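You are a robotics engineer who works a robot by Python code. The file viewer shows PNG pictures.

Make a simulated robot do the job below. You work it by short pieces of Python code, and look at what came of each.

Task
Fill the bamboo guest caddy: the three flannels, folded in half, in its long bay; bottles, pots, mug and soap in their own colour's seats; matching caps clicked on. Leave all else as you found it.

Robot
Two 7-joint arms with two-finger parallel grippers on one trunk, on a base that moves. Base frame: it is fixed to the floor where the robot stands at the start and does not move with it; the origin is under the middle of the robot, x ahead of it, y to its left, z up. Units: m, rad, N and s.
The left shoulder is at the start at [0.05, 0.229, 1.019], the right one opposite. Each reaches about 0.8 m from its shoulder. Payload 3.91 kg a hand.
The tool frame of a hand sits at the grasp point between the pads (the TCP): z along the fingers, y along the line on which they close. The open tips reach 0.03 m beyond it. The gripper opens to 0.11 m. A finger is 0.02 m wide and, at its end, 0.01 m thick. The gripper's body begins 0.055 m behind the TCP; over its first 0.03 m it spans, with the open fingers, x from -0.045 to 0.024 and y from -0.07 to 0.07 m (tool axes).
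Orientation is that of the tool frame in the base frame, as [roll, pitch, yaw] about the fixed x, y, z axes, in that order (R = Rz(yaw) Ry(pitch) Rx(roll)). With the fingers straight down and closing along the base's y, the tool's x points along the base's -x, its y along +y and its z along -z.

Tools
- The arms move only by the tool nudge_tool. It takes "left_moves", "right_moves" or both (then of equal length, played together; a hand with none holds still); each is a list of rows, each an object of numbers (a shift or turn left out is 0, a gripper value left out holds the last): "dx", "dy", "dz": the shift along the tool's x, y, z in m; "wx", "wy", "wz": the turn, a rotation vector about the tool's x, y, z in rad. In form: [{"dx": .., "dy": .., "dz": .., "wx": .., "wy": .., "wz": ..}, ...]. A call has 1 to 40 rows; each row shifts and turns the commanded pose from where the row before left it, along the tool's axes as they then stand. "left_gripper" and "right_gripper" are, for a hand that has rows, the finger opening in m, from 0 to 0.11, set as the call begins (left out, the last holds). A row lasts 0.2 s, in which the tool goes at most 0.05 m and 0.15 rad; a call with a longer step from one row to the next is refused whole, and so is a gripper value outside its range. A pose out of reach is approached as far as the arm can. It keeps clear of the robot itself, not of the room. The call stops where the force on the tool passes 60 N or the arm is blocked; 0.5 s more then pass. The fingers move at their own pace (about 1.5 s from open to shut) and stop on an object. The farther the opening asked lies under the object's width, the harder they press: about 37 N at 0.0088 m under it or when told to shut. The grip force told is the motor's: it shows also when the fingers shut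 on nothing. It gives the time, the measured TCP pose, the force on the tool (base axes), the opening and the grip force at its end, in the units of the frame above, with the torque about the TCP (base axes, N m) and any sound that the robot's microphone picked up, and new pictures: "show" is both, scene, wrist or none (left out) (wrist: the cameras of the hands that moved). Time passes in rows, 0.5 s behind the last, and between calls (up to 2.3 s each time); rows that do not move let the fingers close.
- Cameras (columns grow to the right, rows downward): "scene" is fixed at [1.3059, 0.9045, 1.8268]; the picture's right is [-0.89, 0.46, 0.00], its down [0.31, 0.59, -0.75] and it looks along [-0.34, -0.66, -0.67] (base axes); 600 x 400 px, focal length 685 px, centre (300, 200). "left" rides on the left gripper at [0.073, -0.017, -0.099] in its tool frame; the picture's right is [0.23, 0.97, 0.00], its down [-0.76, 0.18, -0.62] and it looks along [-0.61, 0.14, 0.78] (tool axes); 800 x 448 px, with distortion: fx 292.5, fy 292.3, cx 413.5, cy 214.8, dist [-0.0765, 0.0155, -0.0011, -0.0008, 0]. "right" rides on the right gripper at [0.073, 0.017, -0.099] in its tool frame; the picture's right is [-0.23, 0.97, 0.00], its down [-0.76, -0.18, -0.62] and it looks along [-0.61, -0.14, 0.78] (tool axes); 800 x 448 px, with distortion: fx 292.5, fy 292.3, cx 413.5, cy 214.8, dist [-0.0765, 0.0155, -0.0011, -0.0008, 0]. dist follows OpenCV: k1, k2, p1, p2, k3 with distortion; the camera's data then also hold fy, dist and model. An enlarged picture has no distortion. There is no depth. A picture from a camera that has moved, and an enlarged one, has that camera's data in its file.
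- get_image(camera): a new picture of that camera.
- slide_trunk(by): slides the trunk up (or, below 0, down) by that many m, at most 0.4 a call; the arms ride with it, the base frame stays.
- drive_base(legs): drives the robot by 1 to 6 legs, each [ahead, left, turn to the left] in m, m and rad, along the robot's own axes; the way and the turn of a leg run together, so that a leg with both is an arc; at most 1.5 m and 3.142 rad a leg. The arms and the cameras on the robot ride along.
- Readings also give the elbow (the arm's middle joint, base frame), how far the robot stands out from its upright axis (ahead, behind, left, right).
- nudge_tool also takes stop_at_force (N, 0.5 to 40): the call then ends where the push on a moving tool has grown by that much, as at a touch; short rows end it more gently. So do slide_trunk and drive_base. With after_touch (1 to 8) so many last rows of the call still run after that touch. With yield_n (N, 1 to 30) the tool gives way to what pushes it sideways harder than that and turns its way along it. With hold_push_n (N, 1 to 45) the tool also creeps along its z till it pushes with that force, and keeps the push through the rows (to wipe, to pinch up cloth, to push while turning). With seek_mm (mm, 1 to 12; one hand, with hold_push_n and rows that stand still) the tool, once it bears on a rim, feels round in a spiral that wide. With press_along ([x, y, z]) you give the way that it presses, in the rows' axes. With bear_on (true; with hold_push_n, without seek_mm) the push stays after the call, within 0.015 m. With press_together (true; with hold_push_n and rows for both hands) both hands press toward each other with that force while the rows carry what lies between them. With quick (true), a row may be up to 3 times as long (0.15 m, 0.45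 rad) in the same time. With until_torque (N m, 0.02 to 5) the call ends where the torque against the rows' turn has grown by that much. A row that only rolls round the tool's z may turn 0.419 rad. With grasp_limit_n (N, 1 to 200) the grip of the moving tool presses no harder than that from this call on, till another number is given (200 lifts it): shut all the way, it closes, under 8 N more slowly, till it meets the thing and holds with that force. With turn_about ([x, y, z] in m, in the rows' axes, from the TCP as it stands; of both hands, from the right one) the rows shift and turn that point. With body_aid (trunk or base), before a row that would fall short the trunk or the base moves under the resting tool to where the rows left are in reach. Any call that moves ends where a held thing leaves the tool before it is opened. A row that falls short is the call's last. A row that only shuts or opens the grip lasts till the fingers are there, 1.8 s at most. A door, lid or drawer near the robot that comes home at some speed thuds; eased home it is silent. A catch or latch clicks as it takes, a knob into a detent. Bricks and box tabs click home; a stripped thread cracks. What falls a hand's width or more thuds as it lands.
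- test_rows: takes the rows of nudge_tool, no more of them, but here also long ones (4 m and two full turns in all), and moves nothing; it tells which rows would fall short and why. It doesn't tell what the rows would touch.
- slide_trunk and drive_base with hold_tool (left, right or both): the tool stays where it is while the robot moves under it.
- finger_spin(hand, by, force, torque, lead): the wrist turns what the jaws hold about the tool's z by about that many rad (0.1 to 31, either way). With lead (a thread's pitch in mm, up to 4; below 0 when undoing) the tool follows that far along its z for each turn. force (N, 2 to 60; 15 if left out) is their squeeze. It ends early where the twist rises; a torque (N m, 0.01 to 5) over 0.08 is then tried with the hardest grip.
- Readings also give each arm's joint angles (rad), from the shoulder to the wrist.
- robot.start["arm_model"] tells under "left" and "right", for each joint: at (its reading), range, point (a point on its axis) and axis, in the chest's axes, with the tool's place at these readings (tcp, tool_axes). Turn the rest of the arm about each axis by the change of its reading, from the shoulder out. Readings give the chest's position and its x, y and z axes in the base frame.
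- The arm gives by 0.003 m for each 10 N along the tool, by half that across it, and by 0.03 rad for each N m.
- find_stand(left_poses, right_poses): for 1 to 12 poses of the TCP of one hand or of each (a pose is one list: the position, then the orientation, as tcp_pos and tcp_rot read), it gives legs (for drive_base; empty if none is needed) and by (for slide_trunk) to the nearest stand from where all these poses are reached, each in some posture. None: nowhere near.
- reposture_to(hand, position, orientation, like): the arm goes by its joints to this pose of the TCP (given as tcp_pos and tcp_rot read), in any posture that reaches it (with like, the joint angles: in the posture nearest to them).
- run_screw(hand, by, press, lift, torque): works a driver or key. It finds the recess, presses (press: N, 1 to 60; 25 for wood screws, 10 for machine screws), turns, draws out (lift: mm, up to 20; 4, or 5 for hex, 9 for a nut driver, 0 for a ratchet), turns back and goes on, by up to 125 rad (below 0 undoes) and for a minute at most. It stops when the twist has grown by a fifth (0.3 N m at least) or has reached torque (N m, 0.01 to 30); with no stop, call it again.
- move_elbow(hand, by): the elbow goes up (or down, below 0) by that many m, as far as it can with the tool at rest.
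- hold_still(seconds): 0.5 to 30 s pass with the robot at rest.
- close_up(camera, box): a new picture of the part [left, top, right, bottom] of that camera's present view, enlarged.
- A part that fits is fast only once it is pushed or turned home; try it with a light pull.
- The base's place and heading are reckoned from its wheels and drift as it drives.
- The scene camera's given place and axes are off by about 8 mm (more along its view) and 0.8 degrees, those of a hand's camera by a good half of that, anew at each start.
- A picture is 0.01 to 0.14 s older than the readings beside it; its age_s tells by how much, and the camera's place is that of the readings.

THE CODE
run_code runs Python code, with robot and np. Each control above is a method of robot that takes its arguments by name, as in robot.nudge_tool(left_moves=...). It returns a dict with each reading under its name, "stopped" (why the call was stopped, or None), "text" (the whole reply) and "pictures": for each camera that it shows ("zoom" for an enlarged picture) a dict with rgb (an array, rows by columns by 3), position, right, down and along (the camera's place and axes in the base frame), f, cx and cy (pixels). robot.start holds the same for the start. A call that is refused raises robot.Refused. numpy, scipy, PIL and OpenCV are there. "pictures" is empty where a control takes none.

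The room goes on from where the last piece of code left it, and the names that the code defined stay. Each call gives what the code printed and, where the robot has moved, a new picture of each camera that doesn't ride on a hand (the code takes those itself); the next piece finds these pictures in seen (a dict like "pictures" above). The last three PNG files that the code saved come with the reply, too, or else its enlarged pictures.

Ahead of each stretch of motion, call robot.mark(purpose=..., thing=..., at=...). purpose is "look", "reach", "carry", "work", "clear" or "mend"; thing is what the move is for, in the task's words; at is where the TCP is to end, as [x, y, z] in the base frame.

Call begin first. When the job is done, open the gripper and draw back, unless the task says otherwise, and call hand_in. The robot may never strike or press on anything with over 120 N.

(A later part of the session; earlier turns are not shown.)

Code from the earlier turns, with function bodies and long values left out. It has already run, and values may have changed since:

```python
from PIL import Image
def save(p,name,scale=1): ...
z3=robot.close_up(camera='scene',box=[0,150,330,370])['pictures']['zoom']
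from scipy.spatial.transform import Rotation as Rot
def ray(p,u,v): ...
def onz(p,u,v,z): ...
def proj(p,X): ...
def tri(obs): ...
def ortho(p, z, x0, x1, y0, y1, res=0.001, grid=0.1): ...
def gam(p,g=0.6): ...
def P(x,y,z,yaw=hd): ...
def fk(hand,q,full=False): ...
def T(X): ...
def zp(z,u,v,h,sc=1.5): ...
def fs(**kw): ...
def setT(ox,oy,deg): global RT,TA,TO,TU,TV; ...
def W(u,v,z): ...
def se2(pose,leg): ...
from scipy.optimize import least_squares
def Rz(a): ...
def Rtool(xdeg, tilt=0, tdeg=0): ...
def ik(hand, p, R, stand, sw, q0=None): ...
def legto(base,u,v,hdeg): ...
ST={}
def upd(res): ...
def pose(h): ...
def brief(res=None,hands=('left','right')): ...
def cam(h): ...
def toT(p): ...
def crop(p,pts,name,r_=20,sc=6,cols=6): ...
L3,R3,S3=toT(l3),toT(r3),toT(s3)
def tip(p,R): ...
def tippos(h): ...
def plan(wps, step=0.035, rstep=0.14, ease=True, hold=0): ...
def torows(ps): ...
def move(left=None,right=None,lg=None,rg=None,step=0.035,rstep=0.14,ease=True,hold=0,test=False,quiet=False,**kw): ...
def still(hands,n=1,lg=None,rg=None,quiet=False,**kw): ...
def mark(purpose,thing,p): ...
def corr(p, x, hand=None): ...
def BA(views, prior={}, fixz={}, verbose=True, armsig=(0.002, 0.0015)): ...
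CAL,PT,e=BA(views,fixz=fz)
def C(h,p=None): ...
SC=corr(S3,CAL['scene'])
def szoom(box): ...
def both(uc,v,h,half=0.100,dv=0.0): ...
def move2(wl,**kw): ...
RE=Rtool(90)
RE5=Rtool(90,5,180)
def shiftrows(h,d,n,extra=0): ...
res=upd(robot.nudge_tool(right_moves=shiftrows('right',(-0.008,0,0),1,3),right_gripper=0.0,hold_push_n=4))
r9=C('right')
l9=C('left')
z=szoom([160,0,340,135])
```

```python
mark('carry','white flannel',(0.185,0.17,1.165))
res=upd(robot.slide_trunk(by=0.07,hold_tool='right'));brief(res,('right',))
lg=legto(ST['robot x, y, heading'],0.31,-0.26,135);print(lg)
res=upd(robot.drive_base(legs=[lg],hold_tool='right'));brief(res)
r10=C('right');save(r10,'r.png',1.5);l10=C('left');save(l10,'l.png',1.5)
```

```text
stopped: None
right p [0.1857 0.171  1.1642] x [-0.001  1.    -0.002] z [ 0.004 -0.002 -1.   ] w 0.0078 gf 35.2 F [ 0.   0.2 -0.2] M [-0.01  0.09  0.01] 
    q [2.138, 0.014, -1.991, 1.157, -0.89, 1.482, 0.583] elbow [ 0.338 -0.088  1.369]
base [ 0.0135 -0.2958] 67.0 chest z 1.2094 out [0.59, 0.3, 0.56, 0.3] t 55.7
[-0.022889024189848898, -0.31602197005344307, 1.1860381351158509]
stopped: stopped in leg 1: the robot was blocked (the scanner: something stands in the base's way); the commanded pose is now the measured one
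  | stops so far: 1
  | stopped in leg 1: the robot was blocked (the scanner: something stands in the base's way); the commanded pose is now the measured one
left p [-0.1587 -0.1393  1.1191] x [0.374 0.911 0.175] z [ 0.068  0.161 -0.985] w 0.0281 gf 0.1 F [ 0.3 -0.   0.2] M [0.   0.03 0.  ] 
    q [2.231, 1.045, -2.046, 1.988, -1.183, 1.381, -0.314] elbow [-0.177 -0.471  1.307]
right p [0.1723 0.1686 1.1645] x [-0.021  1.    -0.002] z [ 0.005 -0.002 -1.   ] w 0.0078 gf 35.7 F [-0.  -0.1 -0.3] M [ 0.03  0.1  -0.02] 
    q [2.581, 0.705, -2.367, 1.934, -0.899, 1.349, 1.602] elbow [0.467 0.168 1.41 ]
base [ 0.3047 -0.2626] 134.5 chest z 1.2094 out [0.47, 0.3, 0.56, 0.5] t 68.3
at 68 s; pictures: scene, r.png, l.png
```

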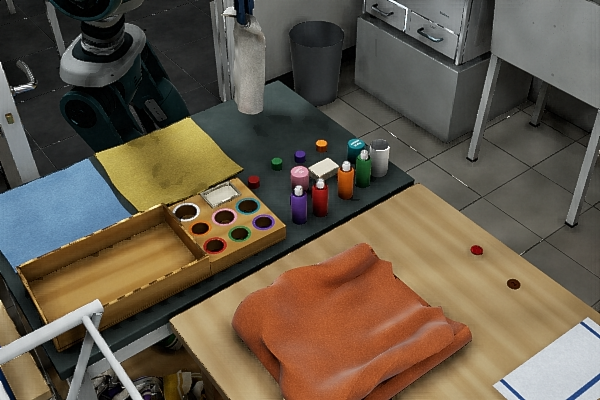

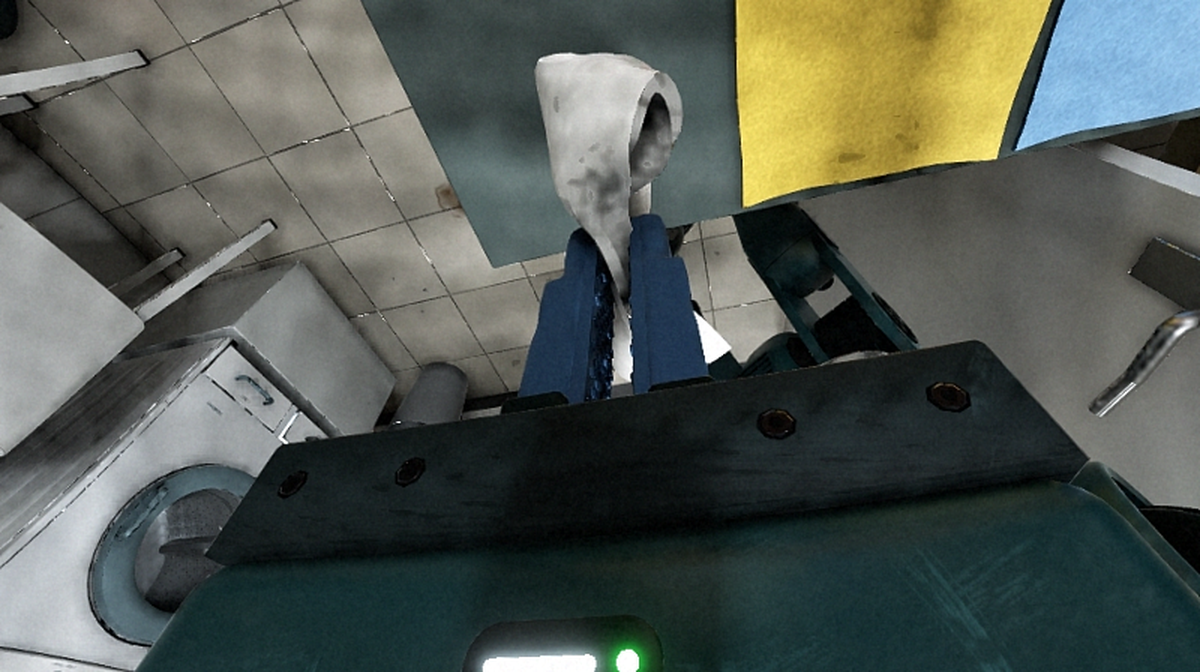

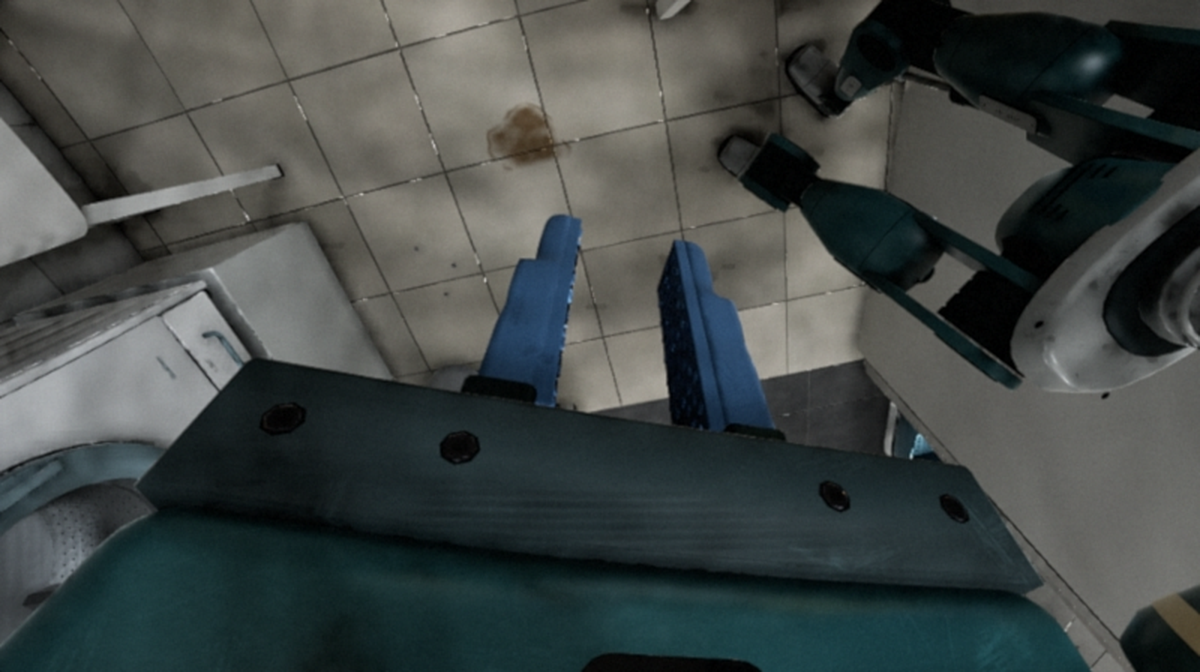

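```python
def rereg(items,rot=True):
    # items: (corrected picture in the present table frame, {name:(u,v)}); shifts the table frame so that known points fit
    def f(x):
        r_=[]
        for p,ob in items:
            X=np.array([PT[n] for n in ob]);X2=(X-[0.3,0.2,0])@Rz(x[2]).T+[0.3+x[0],0.2+x[1],0]
            r_.append((np.atleast_2d(proj(p,X2))-np.array(list(ob.values()))).ravel())
        r_.append([x[2]/(0.02 if rot else 1e-6)]);return np.concatenate(r_)
    o=least_squares(f,np.zeros(3),x_scale=0.01);x=o.x;print('shift',x,'res',o.fun.round(1))
    O=np.array([-0.3,-0.2,0])@Rz(x[2]).T+[0.3+x[0],0.2+x[1],0];Ow=W(*O)
    setT(Ow[0],Ow[1],np.degrees(TA+x[2]))
def px(d,sc=1.5): return {n:((u+0.5)/sc-0.5,(v+0.5)/sc-0.5) for n,(u,v) in d.items()}
ob=px(dict(Y1=(743,207),Y2=(997,159),B1=(1015,150)))
crop(r10,ob,'c1.png',16,6)
rereg([(r10,ob)])
brief(None)
# bay from the scene camera
z3c=dict(z3)
for k_ in('position','right','down','along'): z3c[k_]=SC[k_]
for h in (0.90,0.905,0.91): print(h,[onz(z3c,u/1.5,v/1.5,h) for u,v in [(45,318),(449,146),(570,290)]])
print('base',[onz(z3c,u/1.5,v/1.5,0.852) for u,v in [(160,550),(575,343),(780,241)]])
print('floor',[onz(z3c,u/1.5,v/1.5,0.858) for u,v in [(76,362),(452,195)]])
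```

```text
shift [-0.0133  0.0029  0.0014] res [-0.4  0.   0.2 -0.5  0.3  0.6  0.1]
left p [-0.1459 -0.1416  1.1191] x [0.375 0.91  0.175] z [ 0.068  0.161 -0.985] w 0.0281 gf 0.1 F [ 0.3 -0.   0.2] M [0.   0.03 0.  ] 
    q [2.231, 1.045, -2.046, 1.988, -1.183, 1.381, -0.314] elbow [-0.164 -0.473  1.307]
right p [0.1855 0.1658 1.1645] x [-0.02   1.    -0.002] z [ 0.005 -0.002 -1.   ] w 0.0078 gf 35.7 F [-0.  -0.1 -0.3] M [ 0.03  0.1  -0.02] 
    q [2.581, 0.705, -2.367, 1.934, -0.899, 1.349, 1.602] elbow [0.481 0.165 1.41 ]
base [ 0.3173 -0.2656] 134.4 chest z 1.2094 out [0.47, 0.3, 0.56, 0.5] t 68.3
0.9 [array([0.7918, 0.3216, 0.9   ]), array([0.4915, 0.3292, 0.9   ]), array([0.4922, 0.5103, 0.9   ])]
0.905 [array([0.7921, 0.327 , 0.905 ]), array([0.4934, 0.3346, 0.905 ]), array([0.4942, 0.5147, 0.905 ])]
0.91 [array([0.7924, 0.3325, 0.91  ]), array([0.4954, 0.34  , 0.91  ]), array([0.4961, 0.5191, 0.91  ])]
base [array([0.795 , 0.5098, 0.852 ]), array([0.4962, 0.514 , 0.852 ]), array([0.3244, 0.5166, 0.852 ])]
floor [array([0.7853, 0.3295, 0.858 ]), array([0.4987, 0.3346, 0.858 ])]
at 68 s; pictures: c1.png
```

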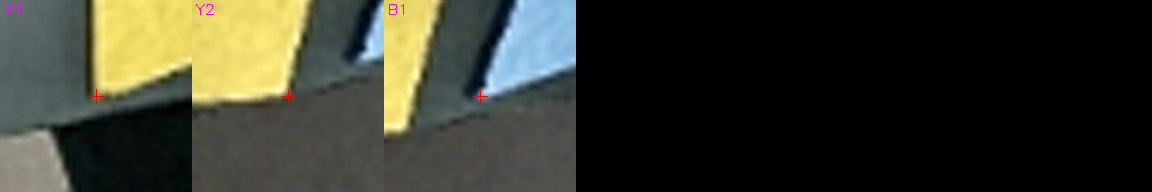

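```python
R3c=corr(R3,CAL['right'])
def vline(p,pts):
    o=p['position'];ds=[ray(p,u,v)[1] for u,v in pts];return o[:2],[np.degrees(np.arctan2(d[1],d[0])) for d in ds]
print(vline(R3c,[(85/1.5,670/1.5),(200/1.5,520/1.5),(320/1.5,360/1.5),(512/1.5,108/1.5)]))
print(vline(SC,[(35,178),(20,127),(7,85)]),vline(SC,[(15,188),(5,150)]))
print('latch',tri([(R3c,291/1.5,400/1.5),(SC,9,118)]),'bend',tri([(R3c,250/1.5,332/1.5),(SC,35,84)]),'tip',tri([(R3c,66/1.5,207/1.5),(SC,19,63)]))
def stand():
    b=ST['robot x, y, heading'];c=T(ST['chest position']);ax=RT.T@np.array(ST['chest axes'][0]);return (c[0],c[1],np.degrees(np.arctan2(ax[1],ax[0])),c[2])
def armpts(h,q,S):
    P_,Rt,pts=fk(h,q,True);return np.vstack([pts,P_])@Rz(np.radians(S[2])).T+[S[0],S[1],S[3]]
def doorclear(pts,edge=(0.66,0.03)):
    # least distance of the arm's axis from the door leaf (in plan)
    a=np.array(edge);b=np.array([0.60,-1.0]);m=9
    for p0,p1 in zip(pts[:-1],pts[1:]):
        for t in np.linspace(0,1,12):
            x=(p0+(p1-p0)*t)[:2];s_=np.clip((x-a)@(b-a)/((b-a)@(b-a)),0,1);m=min(m,np.linalg.norm(x-a-s_*(b-a)))
    return m
S2=stand();print(S2)
q=np.array(ST['right_joint angles']);print(armpts('right',q,S2)[[1,3,5,7]])
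for pt in [(0.45,0.42,1.135),(0.62,0.42,1.135),(0.76,0.42,1.08),(0.66,0.42,0.98),(0.55,0.42,0.88)]:
    for sw in (60,45,25,-45,-70):
        qq,e,er,el=ik('right',*tip(pt,RE),S2,sw,q);print(pt,sw,qq.round(2),round(e,3),round(er,1),el.round(2),'door',round(doorclear(armpts('right',qq,S2)),3))
```

```text
(array([ 0.2601, -0.0482]), [np.float64(8.352346476617976), np.float64(8.37789361109471), np.float64(8.645068444636001), np.float64(7.724223272796822)])
(array([0.8501, 1.3311]), [np.float64(-97.99111676387041), np.float64(-98.26743375051385), np.float64(-98.42149566501735)]) (array([0.8501, 1.3311]), [np.float64(-95.97068644860866), np.float64(-96.3624761694102)])
latch (array([0.6714, 0.0128, 1.0054]), [0.0031, 0.0031]) bend (array([ 0.5889, -0.0484,  1.0261]), [0.0026, 0.0026]) tip (array([ 0.5872, -0.1647,  1.023 ]), [0.0017, 0.0017])
(np.float64(0.3167366721989661), np.float64(-0.2654011008338446), np.float64(134.6064410178116), np.float64(1.2094))
[[ 0.4447 -0.069   1.2094]
 [ 0.48    0.166   1.4094]
 [ 0.1846  0.1664  1.3539]
 [ 0.1857  0.1658  1.1639]]
(0.45, 0.42, 1.135) 60 [ 2.7   1.27 -2.57  1.28 -1.34  1.77  0.66] 0.002 0.5 [0.61 0.18 1.3 ] door 0.12
(0.45, 0.42, 1.135) 45 [ 2.71  1.27 -2.57  1.28 -1.34  1.77  0.66] 0.002 0.4 [0.61 0.18 1.29] door 0.12
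(0.45, 0.42, 1.135) 25 [ 2.71  1.28 -2.57  1.29 -1.35  1.77  0.66] 0.001 0.2 [0.61 0.18 1.29] door 0.119
(0.45, 0.42, 1.135) -45 [ 1.74  1.38 -1.28  1.3  -1.67  2.01  0.68] 0.001 0.3 [0.61 0.2  1.23] door 0.129
(0.45, 0.42, 1.135) -70 [ 1.7   1.38 -1.24  1.3  -1.67  2.01  0.68] 0.002 0.6 [0.61 0.2  1.23] door 0.129
(0.62, 0.42, 1.135) 60 [-0.11  2.3  -0.73  1.11 -0.52  1.35 -0.07] 0.0 0.0 [0.59 0.12 1.4 ] door 0.112
(0.62, 0.42, 1.135) 45 [ 0.03  2.19 -0.61  1.11 -0.76  1.43  0.05] 0.0 0.0 [0.62 0.12 1.38] door 0.09
(0.62, 0.42, 1.135) 25 [ 0.21  2.04 -0.46  1.11 -1.06  1.58  0.16] 0.0 0.0 [0.65 0.12 1.34] door 0.072
(0.62, 0.42, 1.135) -45 [ 0.98  1.63 -0.51  1.11 -1.76  2.01  0.23] 0.001 0.3 [0.66 0.15 1.23] door 0.08
(0.62, 0.42, 1.135) -70 [ 1.08  1.63 -0.6   1.12 -1.77  2.01  0.23] 0.002 0.6 [0.66 0.15 1.23] door 0.08
(0.76, 0.42, 1.08) 60 [-0.08  2.01 -0.9   0.67 -0.52  1.43 -0.4 ] 0.0 0.0 [0.63 0.15 1.33] door 0.096
(0.76, 0.42, 1.08) 45 [ 0.08  1.95 -0.8   0.67 -0.78  1.48 -0.33] 0.0 0.0 [0.65 0.14 1.31] door 0.084
(0.76, 0.42, 1.08) 25 [ 0.31  1.87 -0.69  0.67 -1.11  1.58 -0.26] 0.0 0.0 [0.66 0.14 1.29] door 0.072
(0.76, 0.42, 1.08) -45 [ 2.97  1.65 -2.18  0.67 -2.28  1.96 -0.31] 0.0 0.0 [0.66 0.16 1.2 ] door 0.086
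(0.76, 0.42, 1.08) -70 [ 2.97  1.68 -2.14  0.71 -2.32  1.97 -0.31] 0.002 0.4 [0.66 0.15 1.19] door 0.085
(0.66, 0.42, 0.98) 60 [-0.15  2.04 -0.81  1.14 -0.61  1.06 -0.09] 0.0 0.0 [0.62 0.15 1.33] door 0.104
(0.66, 0.42, 0.98) 45 [ 0.1   1.94 -0.82  1.14 -0.88  1.16  0.02] 0.0 0.0 [0.65 0.14 1.31] door 0.082
(0.66, 0.42, 0.98) 25 [ 0.57  1.82 -0.97  1.14 -1.21  1.32  0.13] 0.0 0.0 [0.68 0.13 1.27] door 0.061
(0.66, 0.42, 0.98) -45 [ 2.97  1.95 -2.33  1.15 -2.21  1.93  0.04] 0.0 0.0 [0.66 0.13 1.11] door 0.076
(0.66, 0.42, 0.98) -70 [ 2.97  1.96 -2.31  1.16 -2.22  1.93  0.04] 0.001 0.3 [0.66 0.13 1.1 ] door 0.076
(0.55, 0.42, 0.88) 60 [-0.64  1.99 -0.34  1.29 -0.73  0.82  0.22] 0.0 0.0 [0.59 0.19 1.29] door 0.141
(0.55, 0.42, 0.88) 45 [-0.51  1.84 -0.25  1.29 -1.03  0.94  0.35] 0.0 0.0 [0.62 0.18 1.27] door 0.118
(0.55, 0.42, 0.88) 25 [-0.19  1.64 -0.29  1.29 -1.35  1.14  0.44] 0.0 0.0 [0.65 0.16 1.22] door 0.094
(0.55, 0.42, 0.88) -45 [ 2.29  1.66 -2.57  1.32 -1.56  1.27  0.47] 0.004 1.1 [0.67 0.15 1.19] door 0.078
(0.55, 0.42, 0.88) -70 [ 2.32  1.69 -2.57  1.34 -1.6   1.28  0.48] 0.006 1.6 [0.67 0.14 1.18] door 0.074
at 68 s; pictures: none, as the robot has not moved
```

```python
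Sx=(0.225,-0.268,118,1.21);qq=q
for pt,tl in [((0.25,0.25,1.135),0),((0.40,0.42,1.135),0),((0.62,0.42,1.135),10),((0.765,0.42,1.12),30),((0.765,0.42,1.07),30),((0.66,0.42,0.98),20),((0.55,0.42,0.88),10)]:
    for sw in (25,0):
        qq,e,er,el=ik('right',*tip(pt,Rtool(90,tl,0)),Sx,sw,qq);print(pt,sw,qq.round(2),round(e,3),round(er,1),el.round(2),'door',round(doorclear(armpts('right',qq,Sx),(0.657,0.012)),3))
lg=legto(ST['robot x, y, heading'],0.225,-0.269,118);print(lg)
mark('carry','white flannel',(0.22,0.186,1.165))
res=upd(robot.drive_base(legs=[lg]));brief(res)
r10=C('right');save(r10,'r.png',1.5)
```

```text
(0.25, 0.25, 1.135) 25 [ 2.44  0.81 -2.28  1.74 -1.03  1.48  1.18] 0.0 0.0 [0.52 0.12 1.37] door 0.169
(0.25, 0.25, 1.135) 0 [ 1.96  0.94 -1.62  1.74 -1.29  1.79  1.32] 0.0 0.0 [0.53 0.16 1.28] door 0.176
(0.4, 0.42, 1.135) 25 [ 2.26  0.84 -2.39  0.99 -1.07  1.6   0.46] 0.0 0.0 [0.52 0.14 1.34] door 0.179
(0.4, 0.42, 1.135) 0 [ 1.97  0.94 -1.78  0.99 -1.44  1.8   0.53] 0.0 0.0 [0.53 0.16 1.28] door 0.175
(0.62, 0.42, 1.135) 25 [ 2.35  1.03 -2.57  0.74 -1.29  1.66  0.01] 0.0 0.0 [0.57 0.12 1.32] door 0.132
(0.62, 0.42, 1.135) 0 [ 2.13  1.13 -1.99  0.75 -1.66  1.81  0.03] 0.0 0.0 [0.58 0.13 1.28] door 0.127
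(0.765, 0.42, 1.12) 25 [ 2.17  1.08 -2.5   0.5  -1.62  1.52 -0.21] 0.0 0.0 [0.58 0.13 1.28] door 0.133
(0.765, 0.42, 1.12) 0 [ 1.98  1.15 -1.9   0.5  -2.04  1.62 -0.24] 0.0 0.0 [0.58 0.13 1.26] door 0.129
(0.765, 0.42, 1.07) 25 [ 2.09  1.15 -2.45  0.6  -1.65  1.45 -0.12] 0.0 0.0 [0.59 0.13 1.27] door 0.123
(0.765, 0.42, 1.07) 0 [ 1.81  1.21 -1.77  0.6  -2.06  1.58 -0.15] 0.0 0.0 [0.6  0.13 1.24] door 0.117
(0.66, 0.42, 0.98) 25 [ 1.97  1.19 -2.36  0.9  -1.55  1.39  0.17] 0.0 0.0 [0.6  0.13 1.25] door 0.118
(0.66, 0.42, 0.98) 0 [ 1.45  1.26 -1.47  0.9  -1.94  1.58  0.14] 0.0 0.0 [0.6  0.12 1.2 ] door 0.109
(0.55, 0.42, 0.88) 25 [ 1.59  1.11 -2.07  0.97 -1.45  1.24  0.34] 0.0 0.0 [0.57 0.15 1.2 ] door 0.143
(0.55, 0.42, 0.88) 0 [ 1.13  1.13 -1.26  0.97 -1.84  1.45  0.33] 0.0 0.0 [0.58 0.13 1.15] door 0.131
[0.05194850425128885, 0.07676861931245985, -0.2862455583771726]
stopped: None
  | stops so far: 1
left p [-0.1805 -0.0155  1.1189] x [0.624 0.762 0.175] z [ 0.112  0.134 -0.985] w 0.0281 gf 0.1 F [ 0.3  0.1 -0.1] M [-0.01  0.02  0.01] 
    q [2.231, 1.045, -2.047, 1.988, -1.183, 1.381, -0.314] elbow [-0.295 -0.327  1.307]
right p [0.2262 0.1822 1.164 ] x [ 0.271  0.963 -0.004] z [ 0.006 -0.006 -1.   ] w 0.0078 gf 34.7 F [ 0.2  0.1 -0.3] M [-0.02  0.03  0.16] 
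    q [2.58, 0.703, -2.367, 1.93, -0.899, 1.351, 1.599] elbow [0.507 0.096 1.41 ]
base [ 0.2243 -0.2705] 117.3 chest z 1.2094 out [0.47, 0.3, 0.56, 0.5] t 70.1
at 70 s; pictures: scene, r.png
```

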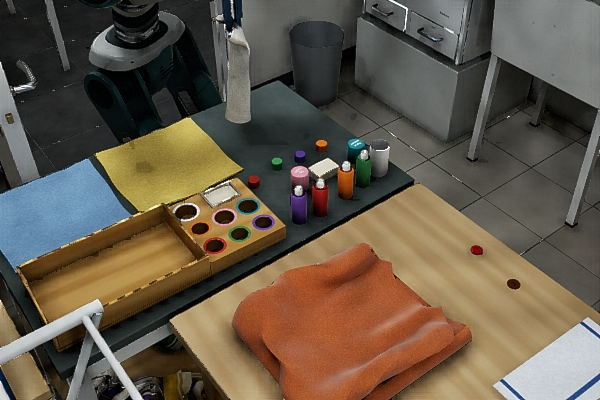

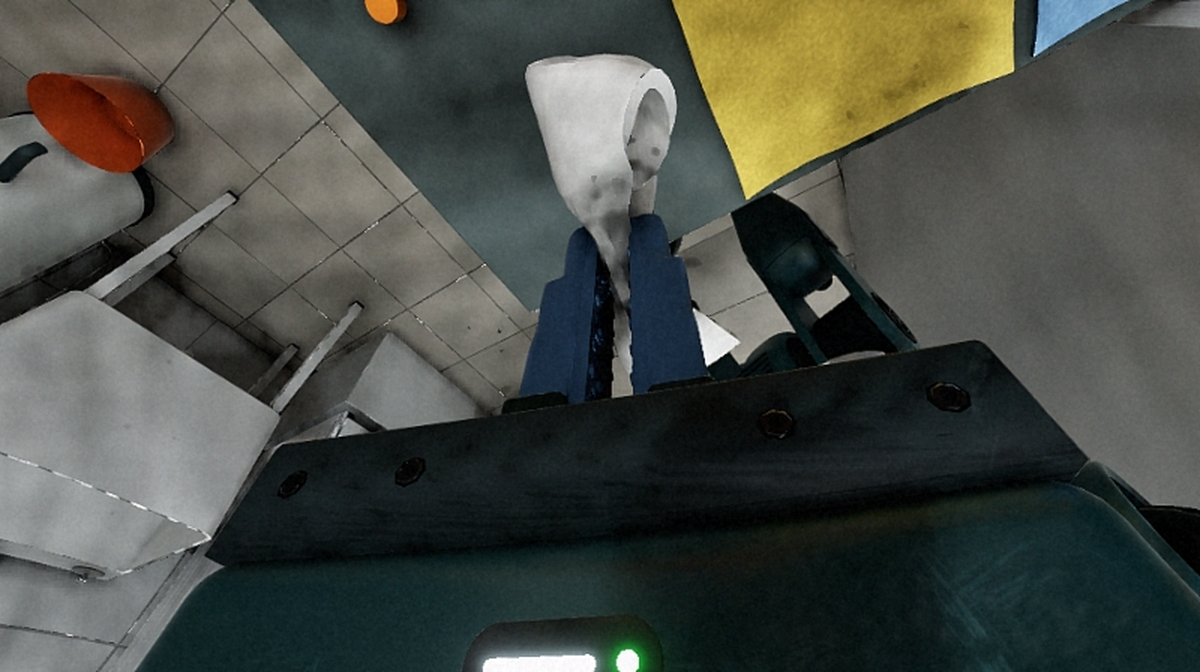

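```python
ob=px(dict(Y1=(746,200),Y2=(1015,72),B1=(1035,57)))
rereg([(r10,ob)])
o,d=ray(SC,238,122);print('bottom',o+d*(0.25-o[1])/d[1])
mark('carry','white flannel',(0.62,0.42,1.18))
move(right=[tip((0.30,0.32,1.15),Rtool(85)),tip((0.42,0.41,1.15),Rtool(90)),tip((0.63,0.42,1.15),Rtool(90,12,0))],step=0.03)
print('door',doorclear(armpts('right',ST['right_joint angles'],stand()),(0.657,0.012)))
r11=C('right');save(r11,'r.png',1.5)
z=szoom([0,60,270,360]);save(z,'z1.png',1.8)
```

```text
shift [ 0.0055 -0.0006 -0.0052] res [ 0.3 -0.  -0.2 -0.2 -0.   0.1 -0.3]
bottom [0.2633 0.25   0.9583]
stopped: None
  | right joints allow a turn about the tool's z of: [2.967, -2.967]
  | stops so far: 1
right p [0.6243 0.4196 1.1796] x [0.005 1.    0.001] z [ 0.204 -0.    -0.979] w 0.0076 gf 33.8 F [-0.  -0.1  0.5] M [ 0.03  0.15 -0.03] 
    q [2.25, 1.065, -2.262, 0.679, -1.525, 1.763, -0.019] elbow [0.571 0.125 1.303]
base [ 0.221  -0.2703] 117.6 chest z 1.2103 out [0.51, 0.3, 0.56, 0.73] t 74.3
door 0.1343022178465072
at 75 s; pictures: scene, r.png, z1.png
```

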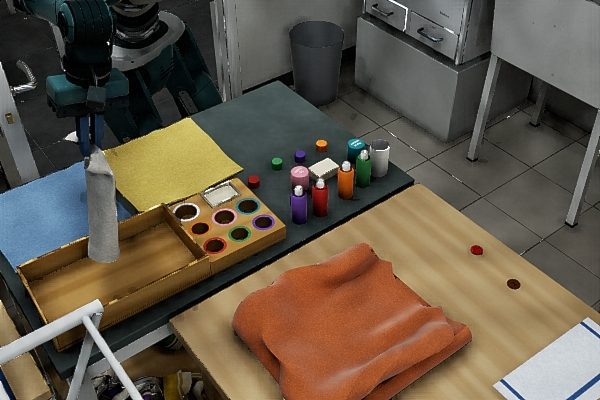

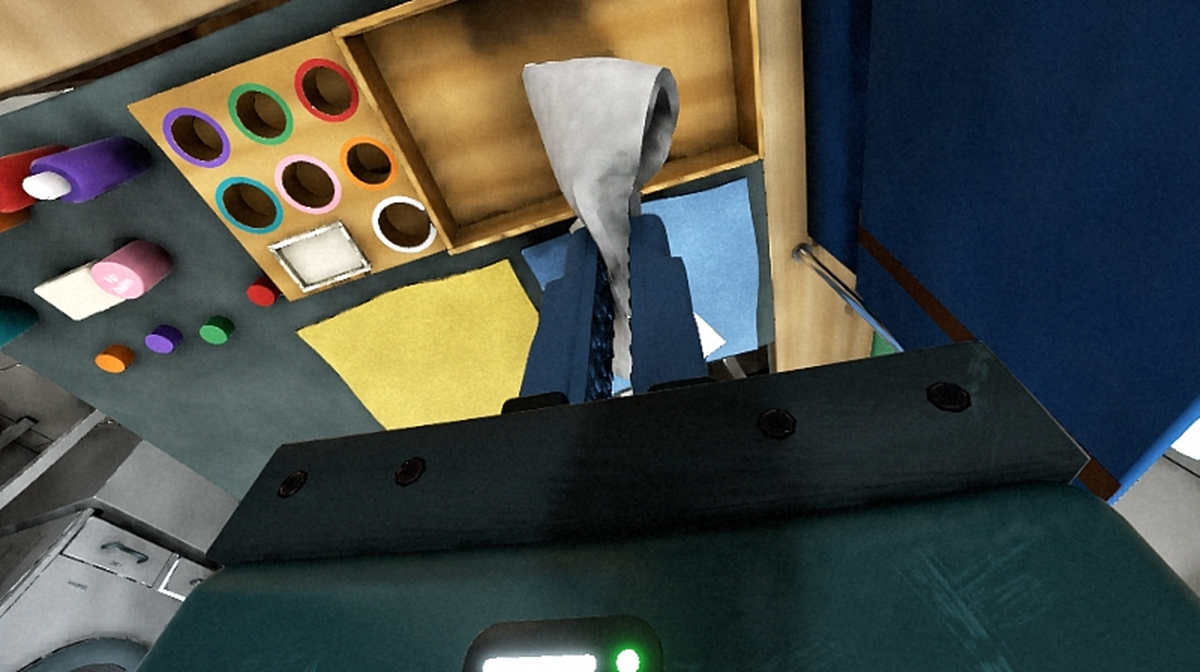

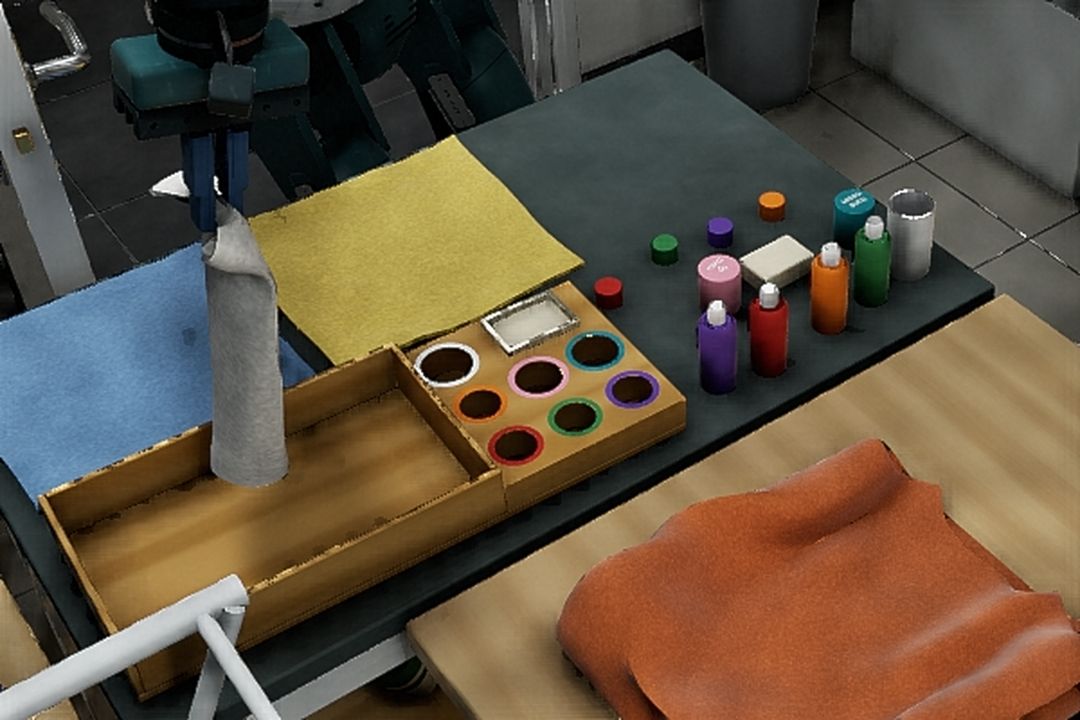

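```python
ob11=px(dict(bayNL=(450,256),bayNR=(763,160),bayFL=(331,32),blkFL=(127,105),blkNL=(289,301),Y4=(297,331),Y3=(508,259),B4=(521,250),B3=(746,177),cr=(261,295),cg=(213,331),cp=(159,341),co=(110,361),pink=(116,280)))
crop(r11,ob11,'c1.png',16,6)
for n,(u,v) in dict(bayNR=(45,318),bayNL=(449,146),bayFL=(570,290),blkFL=(780,210),blkNL=(647,75)).items(): print(n,tri([(r11,*ob11[n]),(z3c,u/1.5,v/1.5)]))
for n in('Y4','Y3','B4','cr','cg','co','pink'): print(n,onz(r11,*ob11[n],PT[n][2])-PT[n])
print('pole',onz(r11,802/1.5,252/1.5,0.85),'blue',onz(r11,808/1.5,200/1.5,0.85),onz(r11,808/1.5,200/1.5,1.0))
o,d=ray(z,250/1.8,486/1.8)
for v in (0.46,0.47,0.48): print('bottom',o+d*(v-o[1])/d[1])
Image.fromarray(ortho(r11,0.905,0.3,0.9,0.25,0.58,0.0006,0.05)).save('o.png')
```

```text
bayNR (array([0.7926, 0.3304, 0.9086]), [0.0004, 0.0004])
bayNL (array([0.4913, 0.3283, 0.8991]), [0.0001, 0.0001])
bayFL (array([0.4933, 0.5136, 0.9038]), [0.0004, 0.0004])
blkFL (array([0.3221, 0.5152, 0.8818]), [0.0004, 0.0004])
blkNL (array([0.322 , 0.3306, 0.884 ]), [0.0004, 0.0004])
Y4 [0.0086 0.0019 0.    ]
Y3 [0.003  0.0003 0.    ]
B4 [0.0054 0.0021 0.    ]
cr [ 0.0033 -0.0004  0.    ]
cg [0.0086 0.0032 0.    ]
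co [0.0103 0.0018 0.    ]
pink [ 0.0025 -0.0004  0.    ]
pole [0.8667 0.1742 0.85  ] blue [0.8735 0.2423 0.85  ] [0.7851 0.3277 1.    ]
bottom [0.6674 0.46   0.9518]
bottom [0.6695 0.47   0.9618]
bottom [0.6716 0.48   0.9719]
at 75 s; pictures: c1.png, o.png
```

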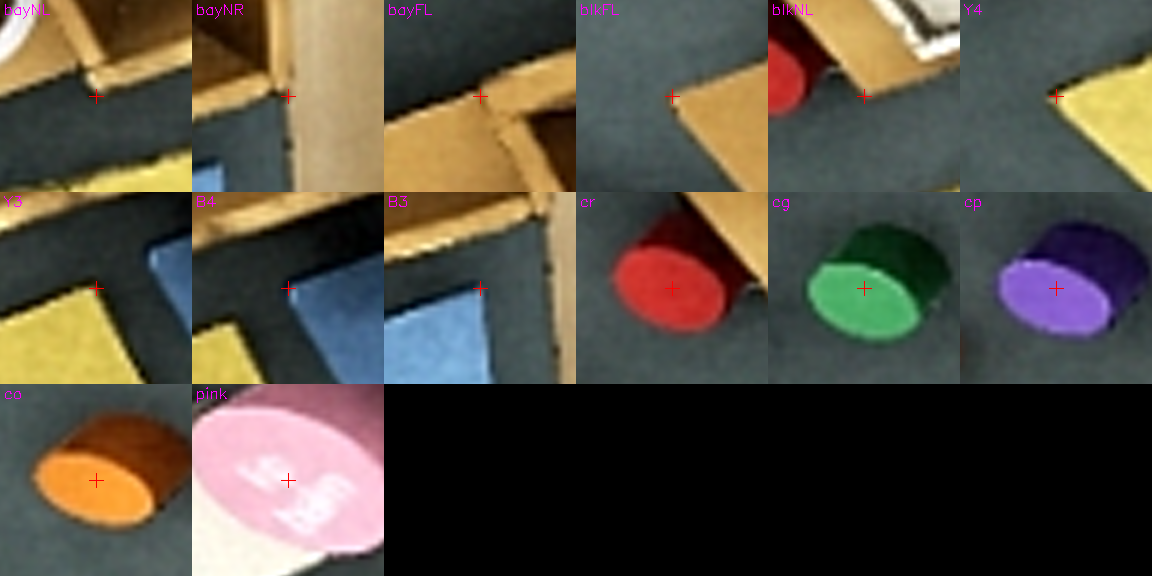

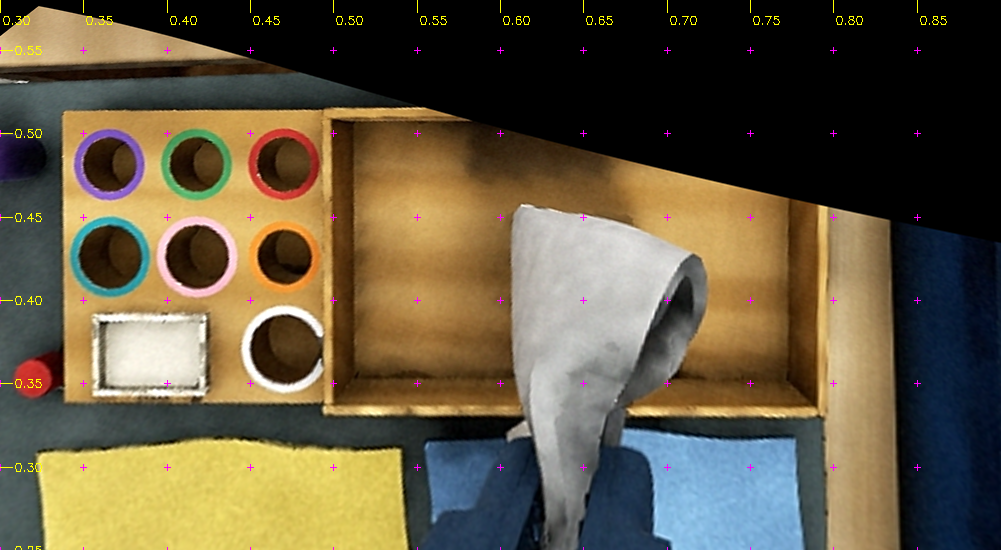

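```python
mark('carry','white flannel',(0.71,0.42,1.10))
move(right=[tip((0.69,0.42,1.105),Rtool(90,18,0)),tip((0.725,0.42,1.075),Rtool(90,20,0))],step=0.02)
print('door',doorclear(armpts('right',ST['right_joint angles'],stand()),(0.657,0.012)))
r12=C('right');save(r12,'r.png',1.2)
z=szoom([0,150,225,370]);save(z,'z1.png',1.8)
```

```text
stopped: None
  | right joints allow a turn about the tool's z of: [3.142, -2.793]
  | stops so far: 1
right p [0.7145 0.4201 1.1045] x [-0.     1.     0.002] z [ 0.35   0.002 -0.937] w 0.0076 gf 33.5 F [0.  0.2 1.4] M [-0.03  0.23 -0.02] 
    q [2.047, 1.159, -2.206, 0.583, -1.662, 1.566, -0.152] elbow [0.587 0.126 1.262]
base [ 0.221  -0.2703] 117.6 chest z 1.2095 out [0.48, 0.3, 0.56, 0.8] t 76.7
door 0.12399720164003857
at 77 s; pictures: scene, r.png, z1.png
```

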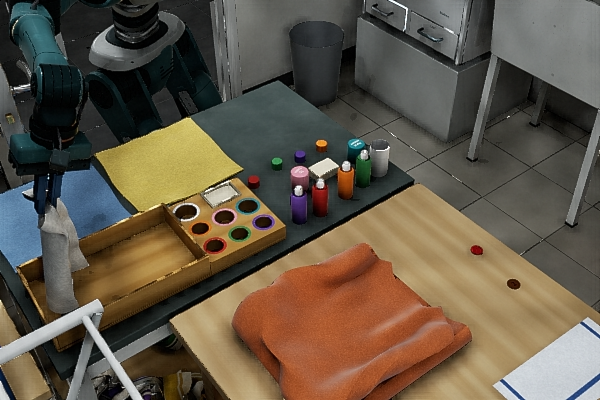

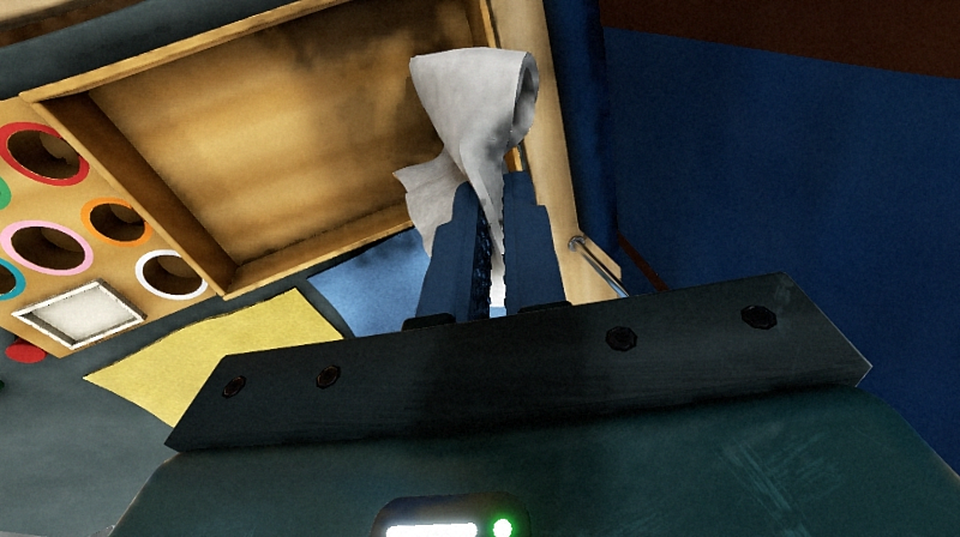

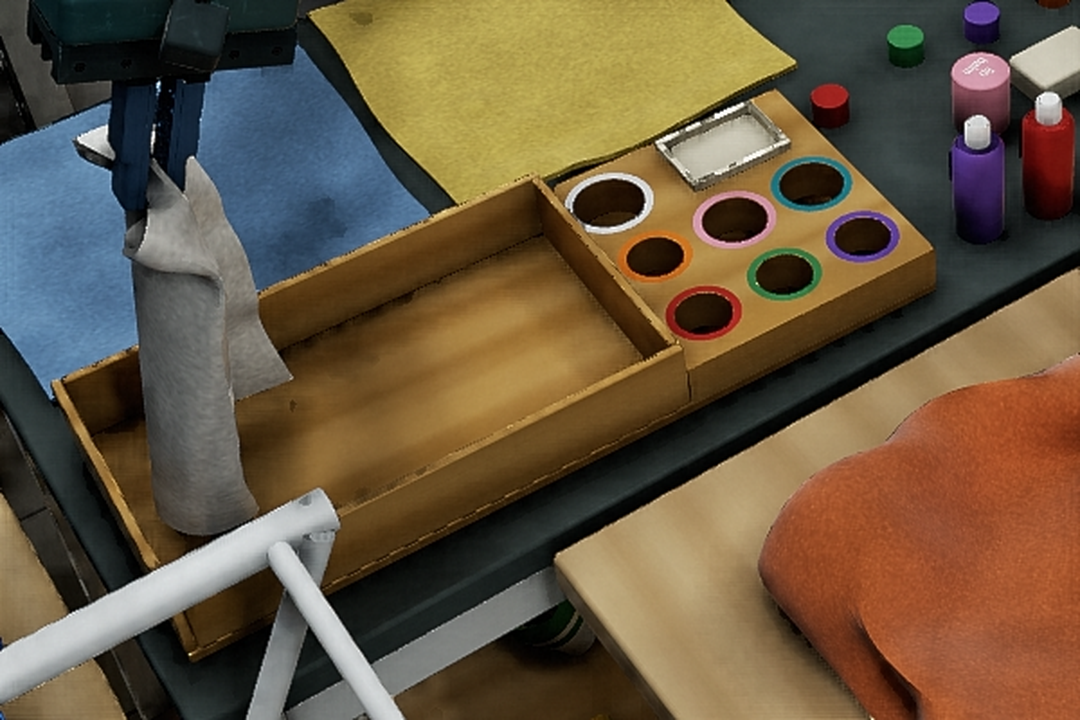

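```python
for n,(u,v) in dict(fold=(200,533),foldR=(156,515),foldL=(258,512),corner=(293,378),edge=(238,398)).items(): print(n,onz(z,u/1.8,v/1.8,0.86),onz(z,u/1.8,v/1.8,0.88))
print(tri([(z,293/1.8,378/1.8),(r12,392/1.2,172/1.2)]))
z=szoom([10,220,130,340]);save(z,'z1.png',1.8)
zz=robot.close_up(camera='right',box=[280,20,480,240])['pictures']['zoom'];save(zz,'r.png',1.5)
```

```text
fold [0.7611 0.438  0.86  ] [0.763  0.4565 0.88  ]
foldR [0.7763 0.4113 0.86  ] [0.7778 0.4303 0.88  ]
foldL [0.7296 0.4429 0.86  ] [0.7321 0.4613 0.88  ]
corner [0.6742 0.3592 0.86  ] [0.6779 0.3793 0.88  ]
edge [0.7064 0.355  0.86  ] [0.7094 0.3752 0.88  ]
(array([0.6776, 0.3742, 0.875 ]), [0.0007, 0.0007])
at 77 s; pictures: z1.png, r.png
```

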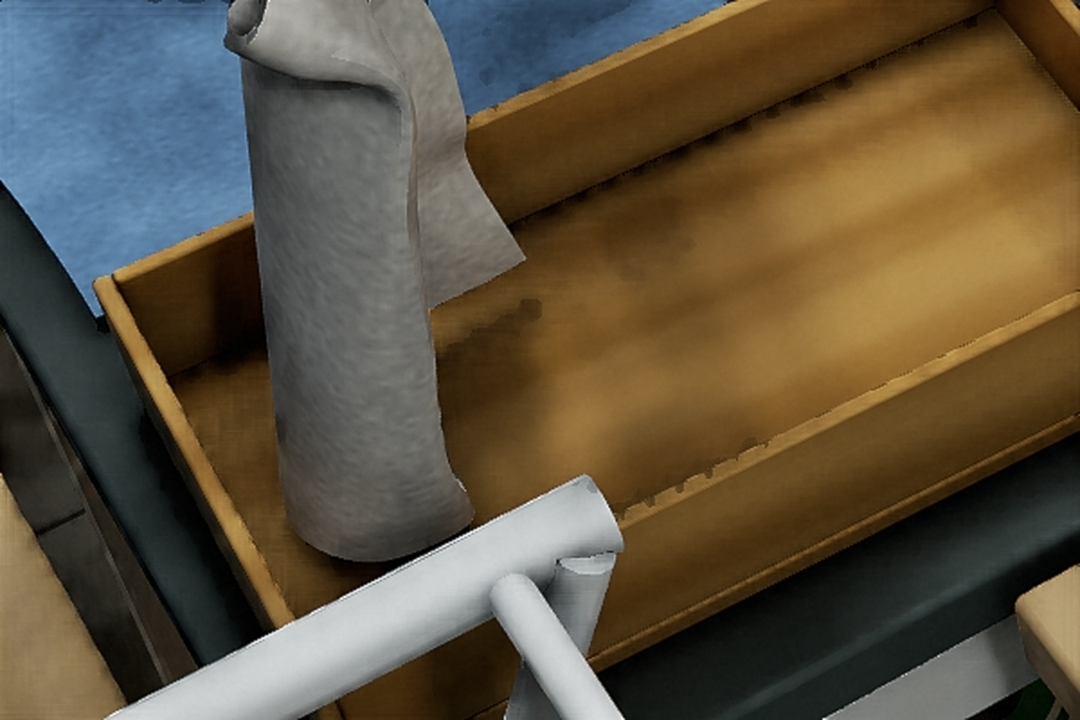

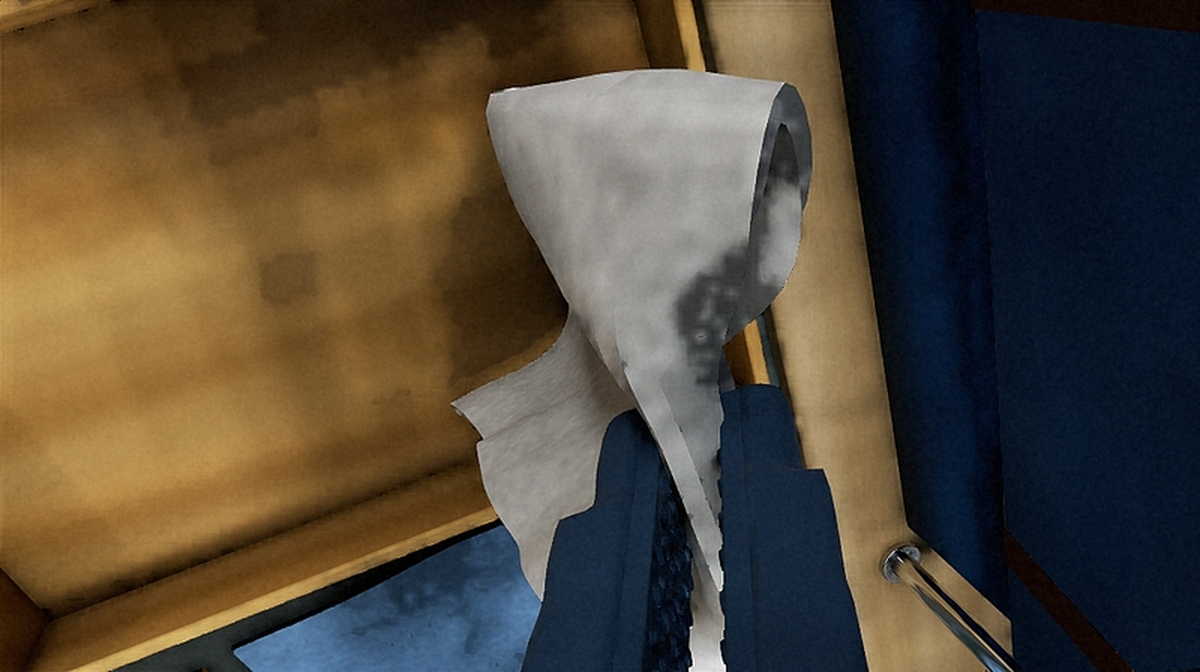

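```python
def Rt2(xdeg,tu,tv):
    # fingers lean by tu toward +u, then by tv toward +v
    return Rot.from_rotvec(np.array([1,0,0])*np.radians(tv)).as_matrix()@Rtool(xdeg,tu,0)
print(Rt2(90,15,8)[:,2])
mark('carry','white flannel',(0.535,0.42,1.13))
move(right=[tip((0.69,0.42,1.11),Rt2(90,14,0)),tip((0.60,0.42,1.135),Rt2(90,3,0)),tip((0.535,0.42,1.13),Rt2(90,-8,0)),tip((0.53,0.42,1.105),Rt2(90,-10,0))],step=[0.025,0.025,0.02,0.012])
print('door',doorclear(armpts('right',ST['right_joint angles'],stand()),(0.657,0.012)))
r12=C('right');save(r12,'r.png',1.2)
z=szoom([60,100,300,330]);save(z,'z1.png',1.8)
```

```text
[ 0.2588  0.1344 -0.9565]
stopped: None
  | right joints allow a turn about the tool's z of: [2.793, -3.142]
  | stops so far: 1
right p [0.5354 0.4196 1.1345] x [-0.005  1.    -0.002] z [-0.175 -0.003 -0.985] w 0.0073 gf 33.0 F [-0.1  0.  -0.7] M [-0.   -0.15  0.  ] 
    q [2.053, 1.162, -1.951, 0.831, -1.3, 1.723, 0.152] elbow [0.586 0.125 1.268]
base [ 0.221  -0.2703] 117.6 chest z 1.2095 out [0.53, 0.3, 0.56, 0.69] t 80.1
door 0.12344356744633926
at 81 s; pictures: scene, r.png, z1.png
```

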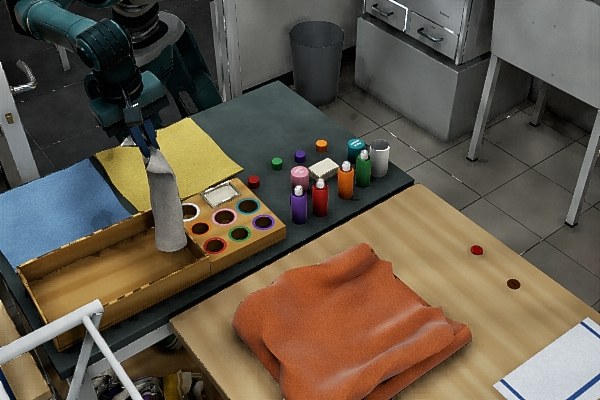

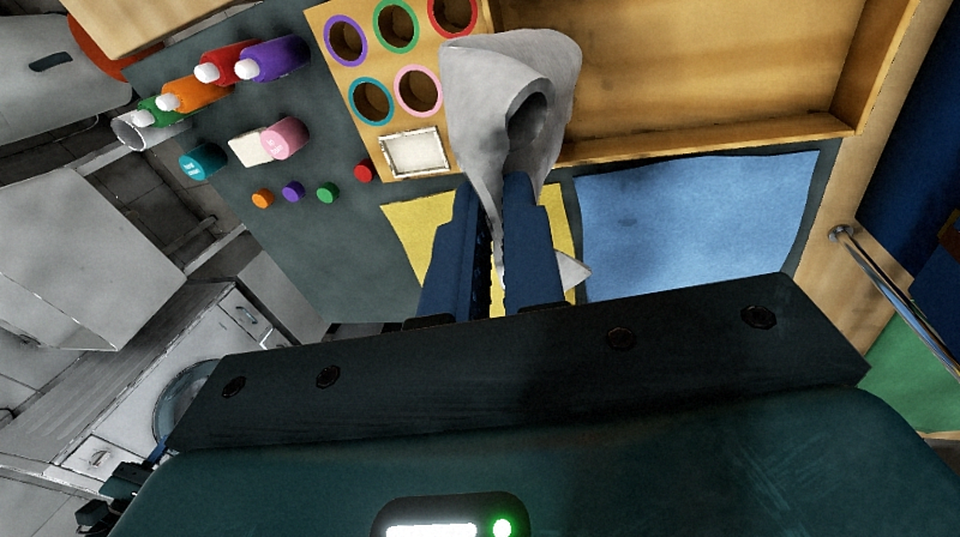

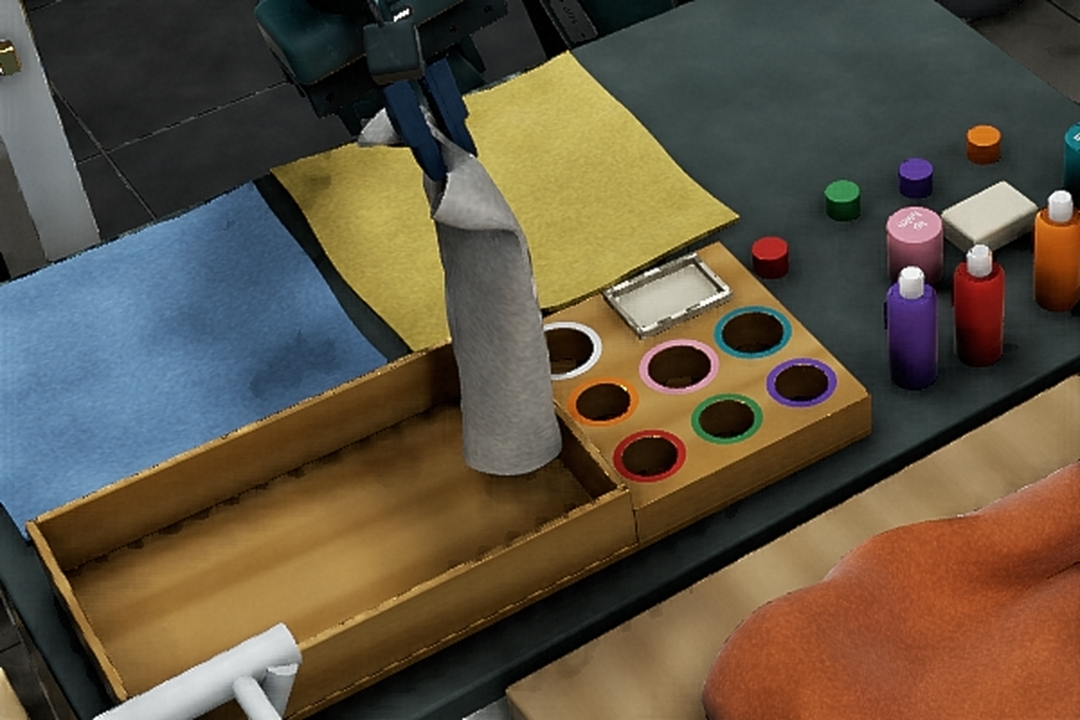

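```python
mark('carry','white flannel',(0.72,0.41,0.905))
move(right=[tip((0.542,0.42,1.068),Rt2(90,-10,0)),tip((0.585,0.42,1.025),Rt2(90,-8,0)),tip((0.64,0.418,0.975),Rt2(90,0,2))],step=0.015)
print('door',doorclear(armpts('right',ST['right_joint angles'],stand()),(0.657,0.012)))
r12=C('right');save(r12,'r.png',1.2)
z=szoom([10,140,250,340]);save(z,'z1.png',1.8)
```

```text
stopped: None
  | right joints allow a turn about the tool's z of: [2.967, -2.967]
  | stops so far: 1
right p [0.6393 0.4167 1.0045] x [0.003 0.999 0.037] z [-0.005  0.037 -0.999] w 0.0073 gf 33.2 F [-0.  -0.1 -0.2] M [0.   0.1  0.02] 
    q [1.787, 1.283, -2.0, 0.785, -1.365, 1.422, -0.033] elbow [0.611 0.112 1.224]
base [ 0.221  -0.2703] 117.6 chest z 1.2095 out [0.48, 0.3, 0.56, 0.76] t 83.5
door 0.10055547844567686
at 84 s; pictures: scene, r.png, z1.png
```

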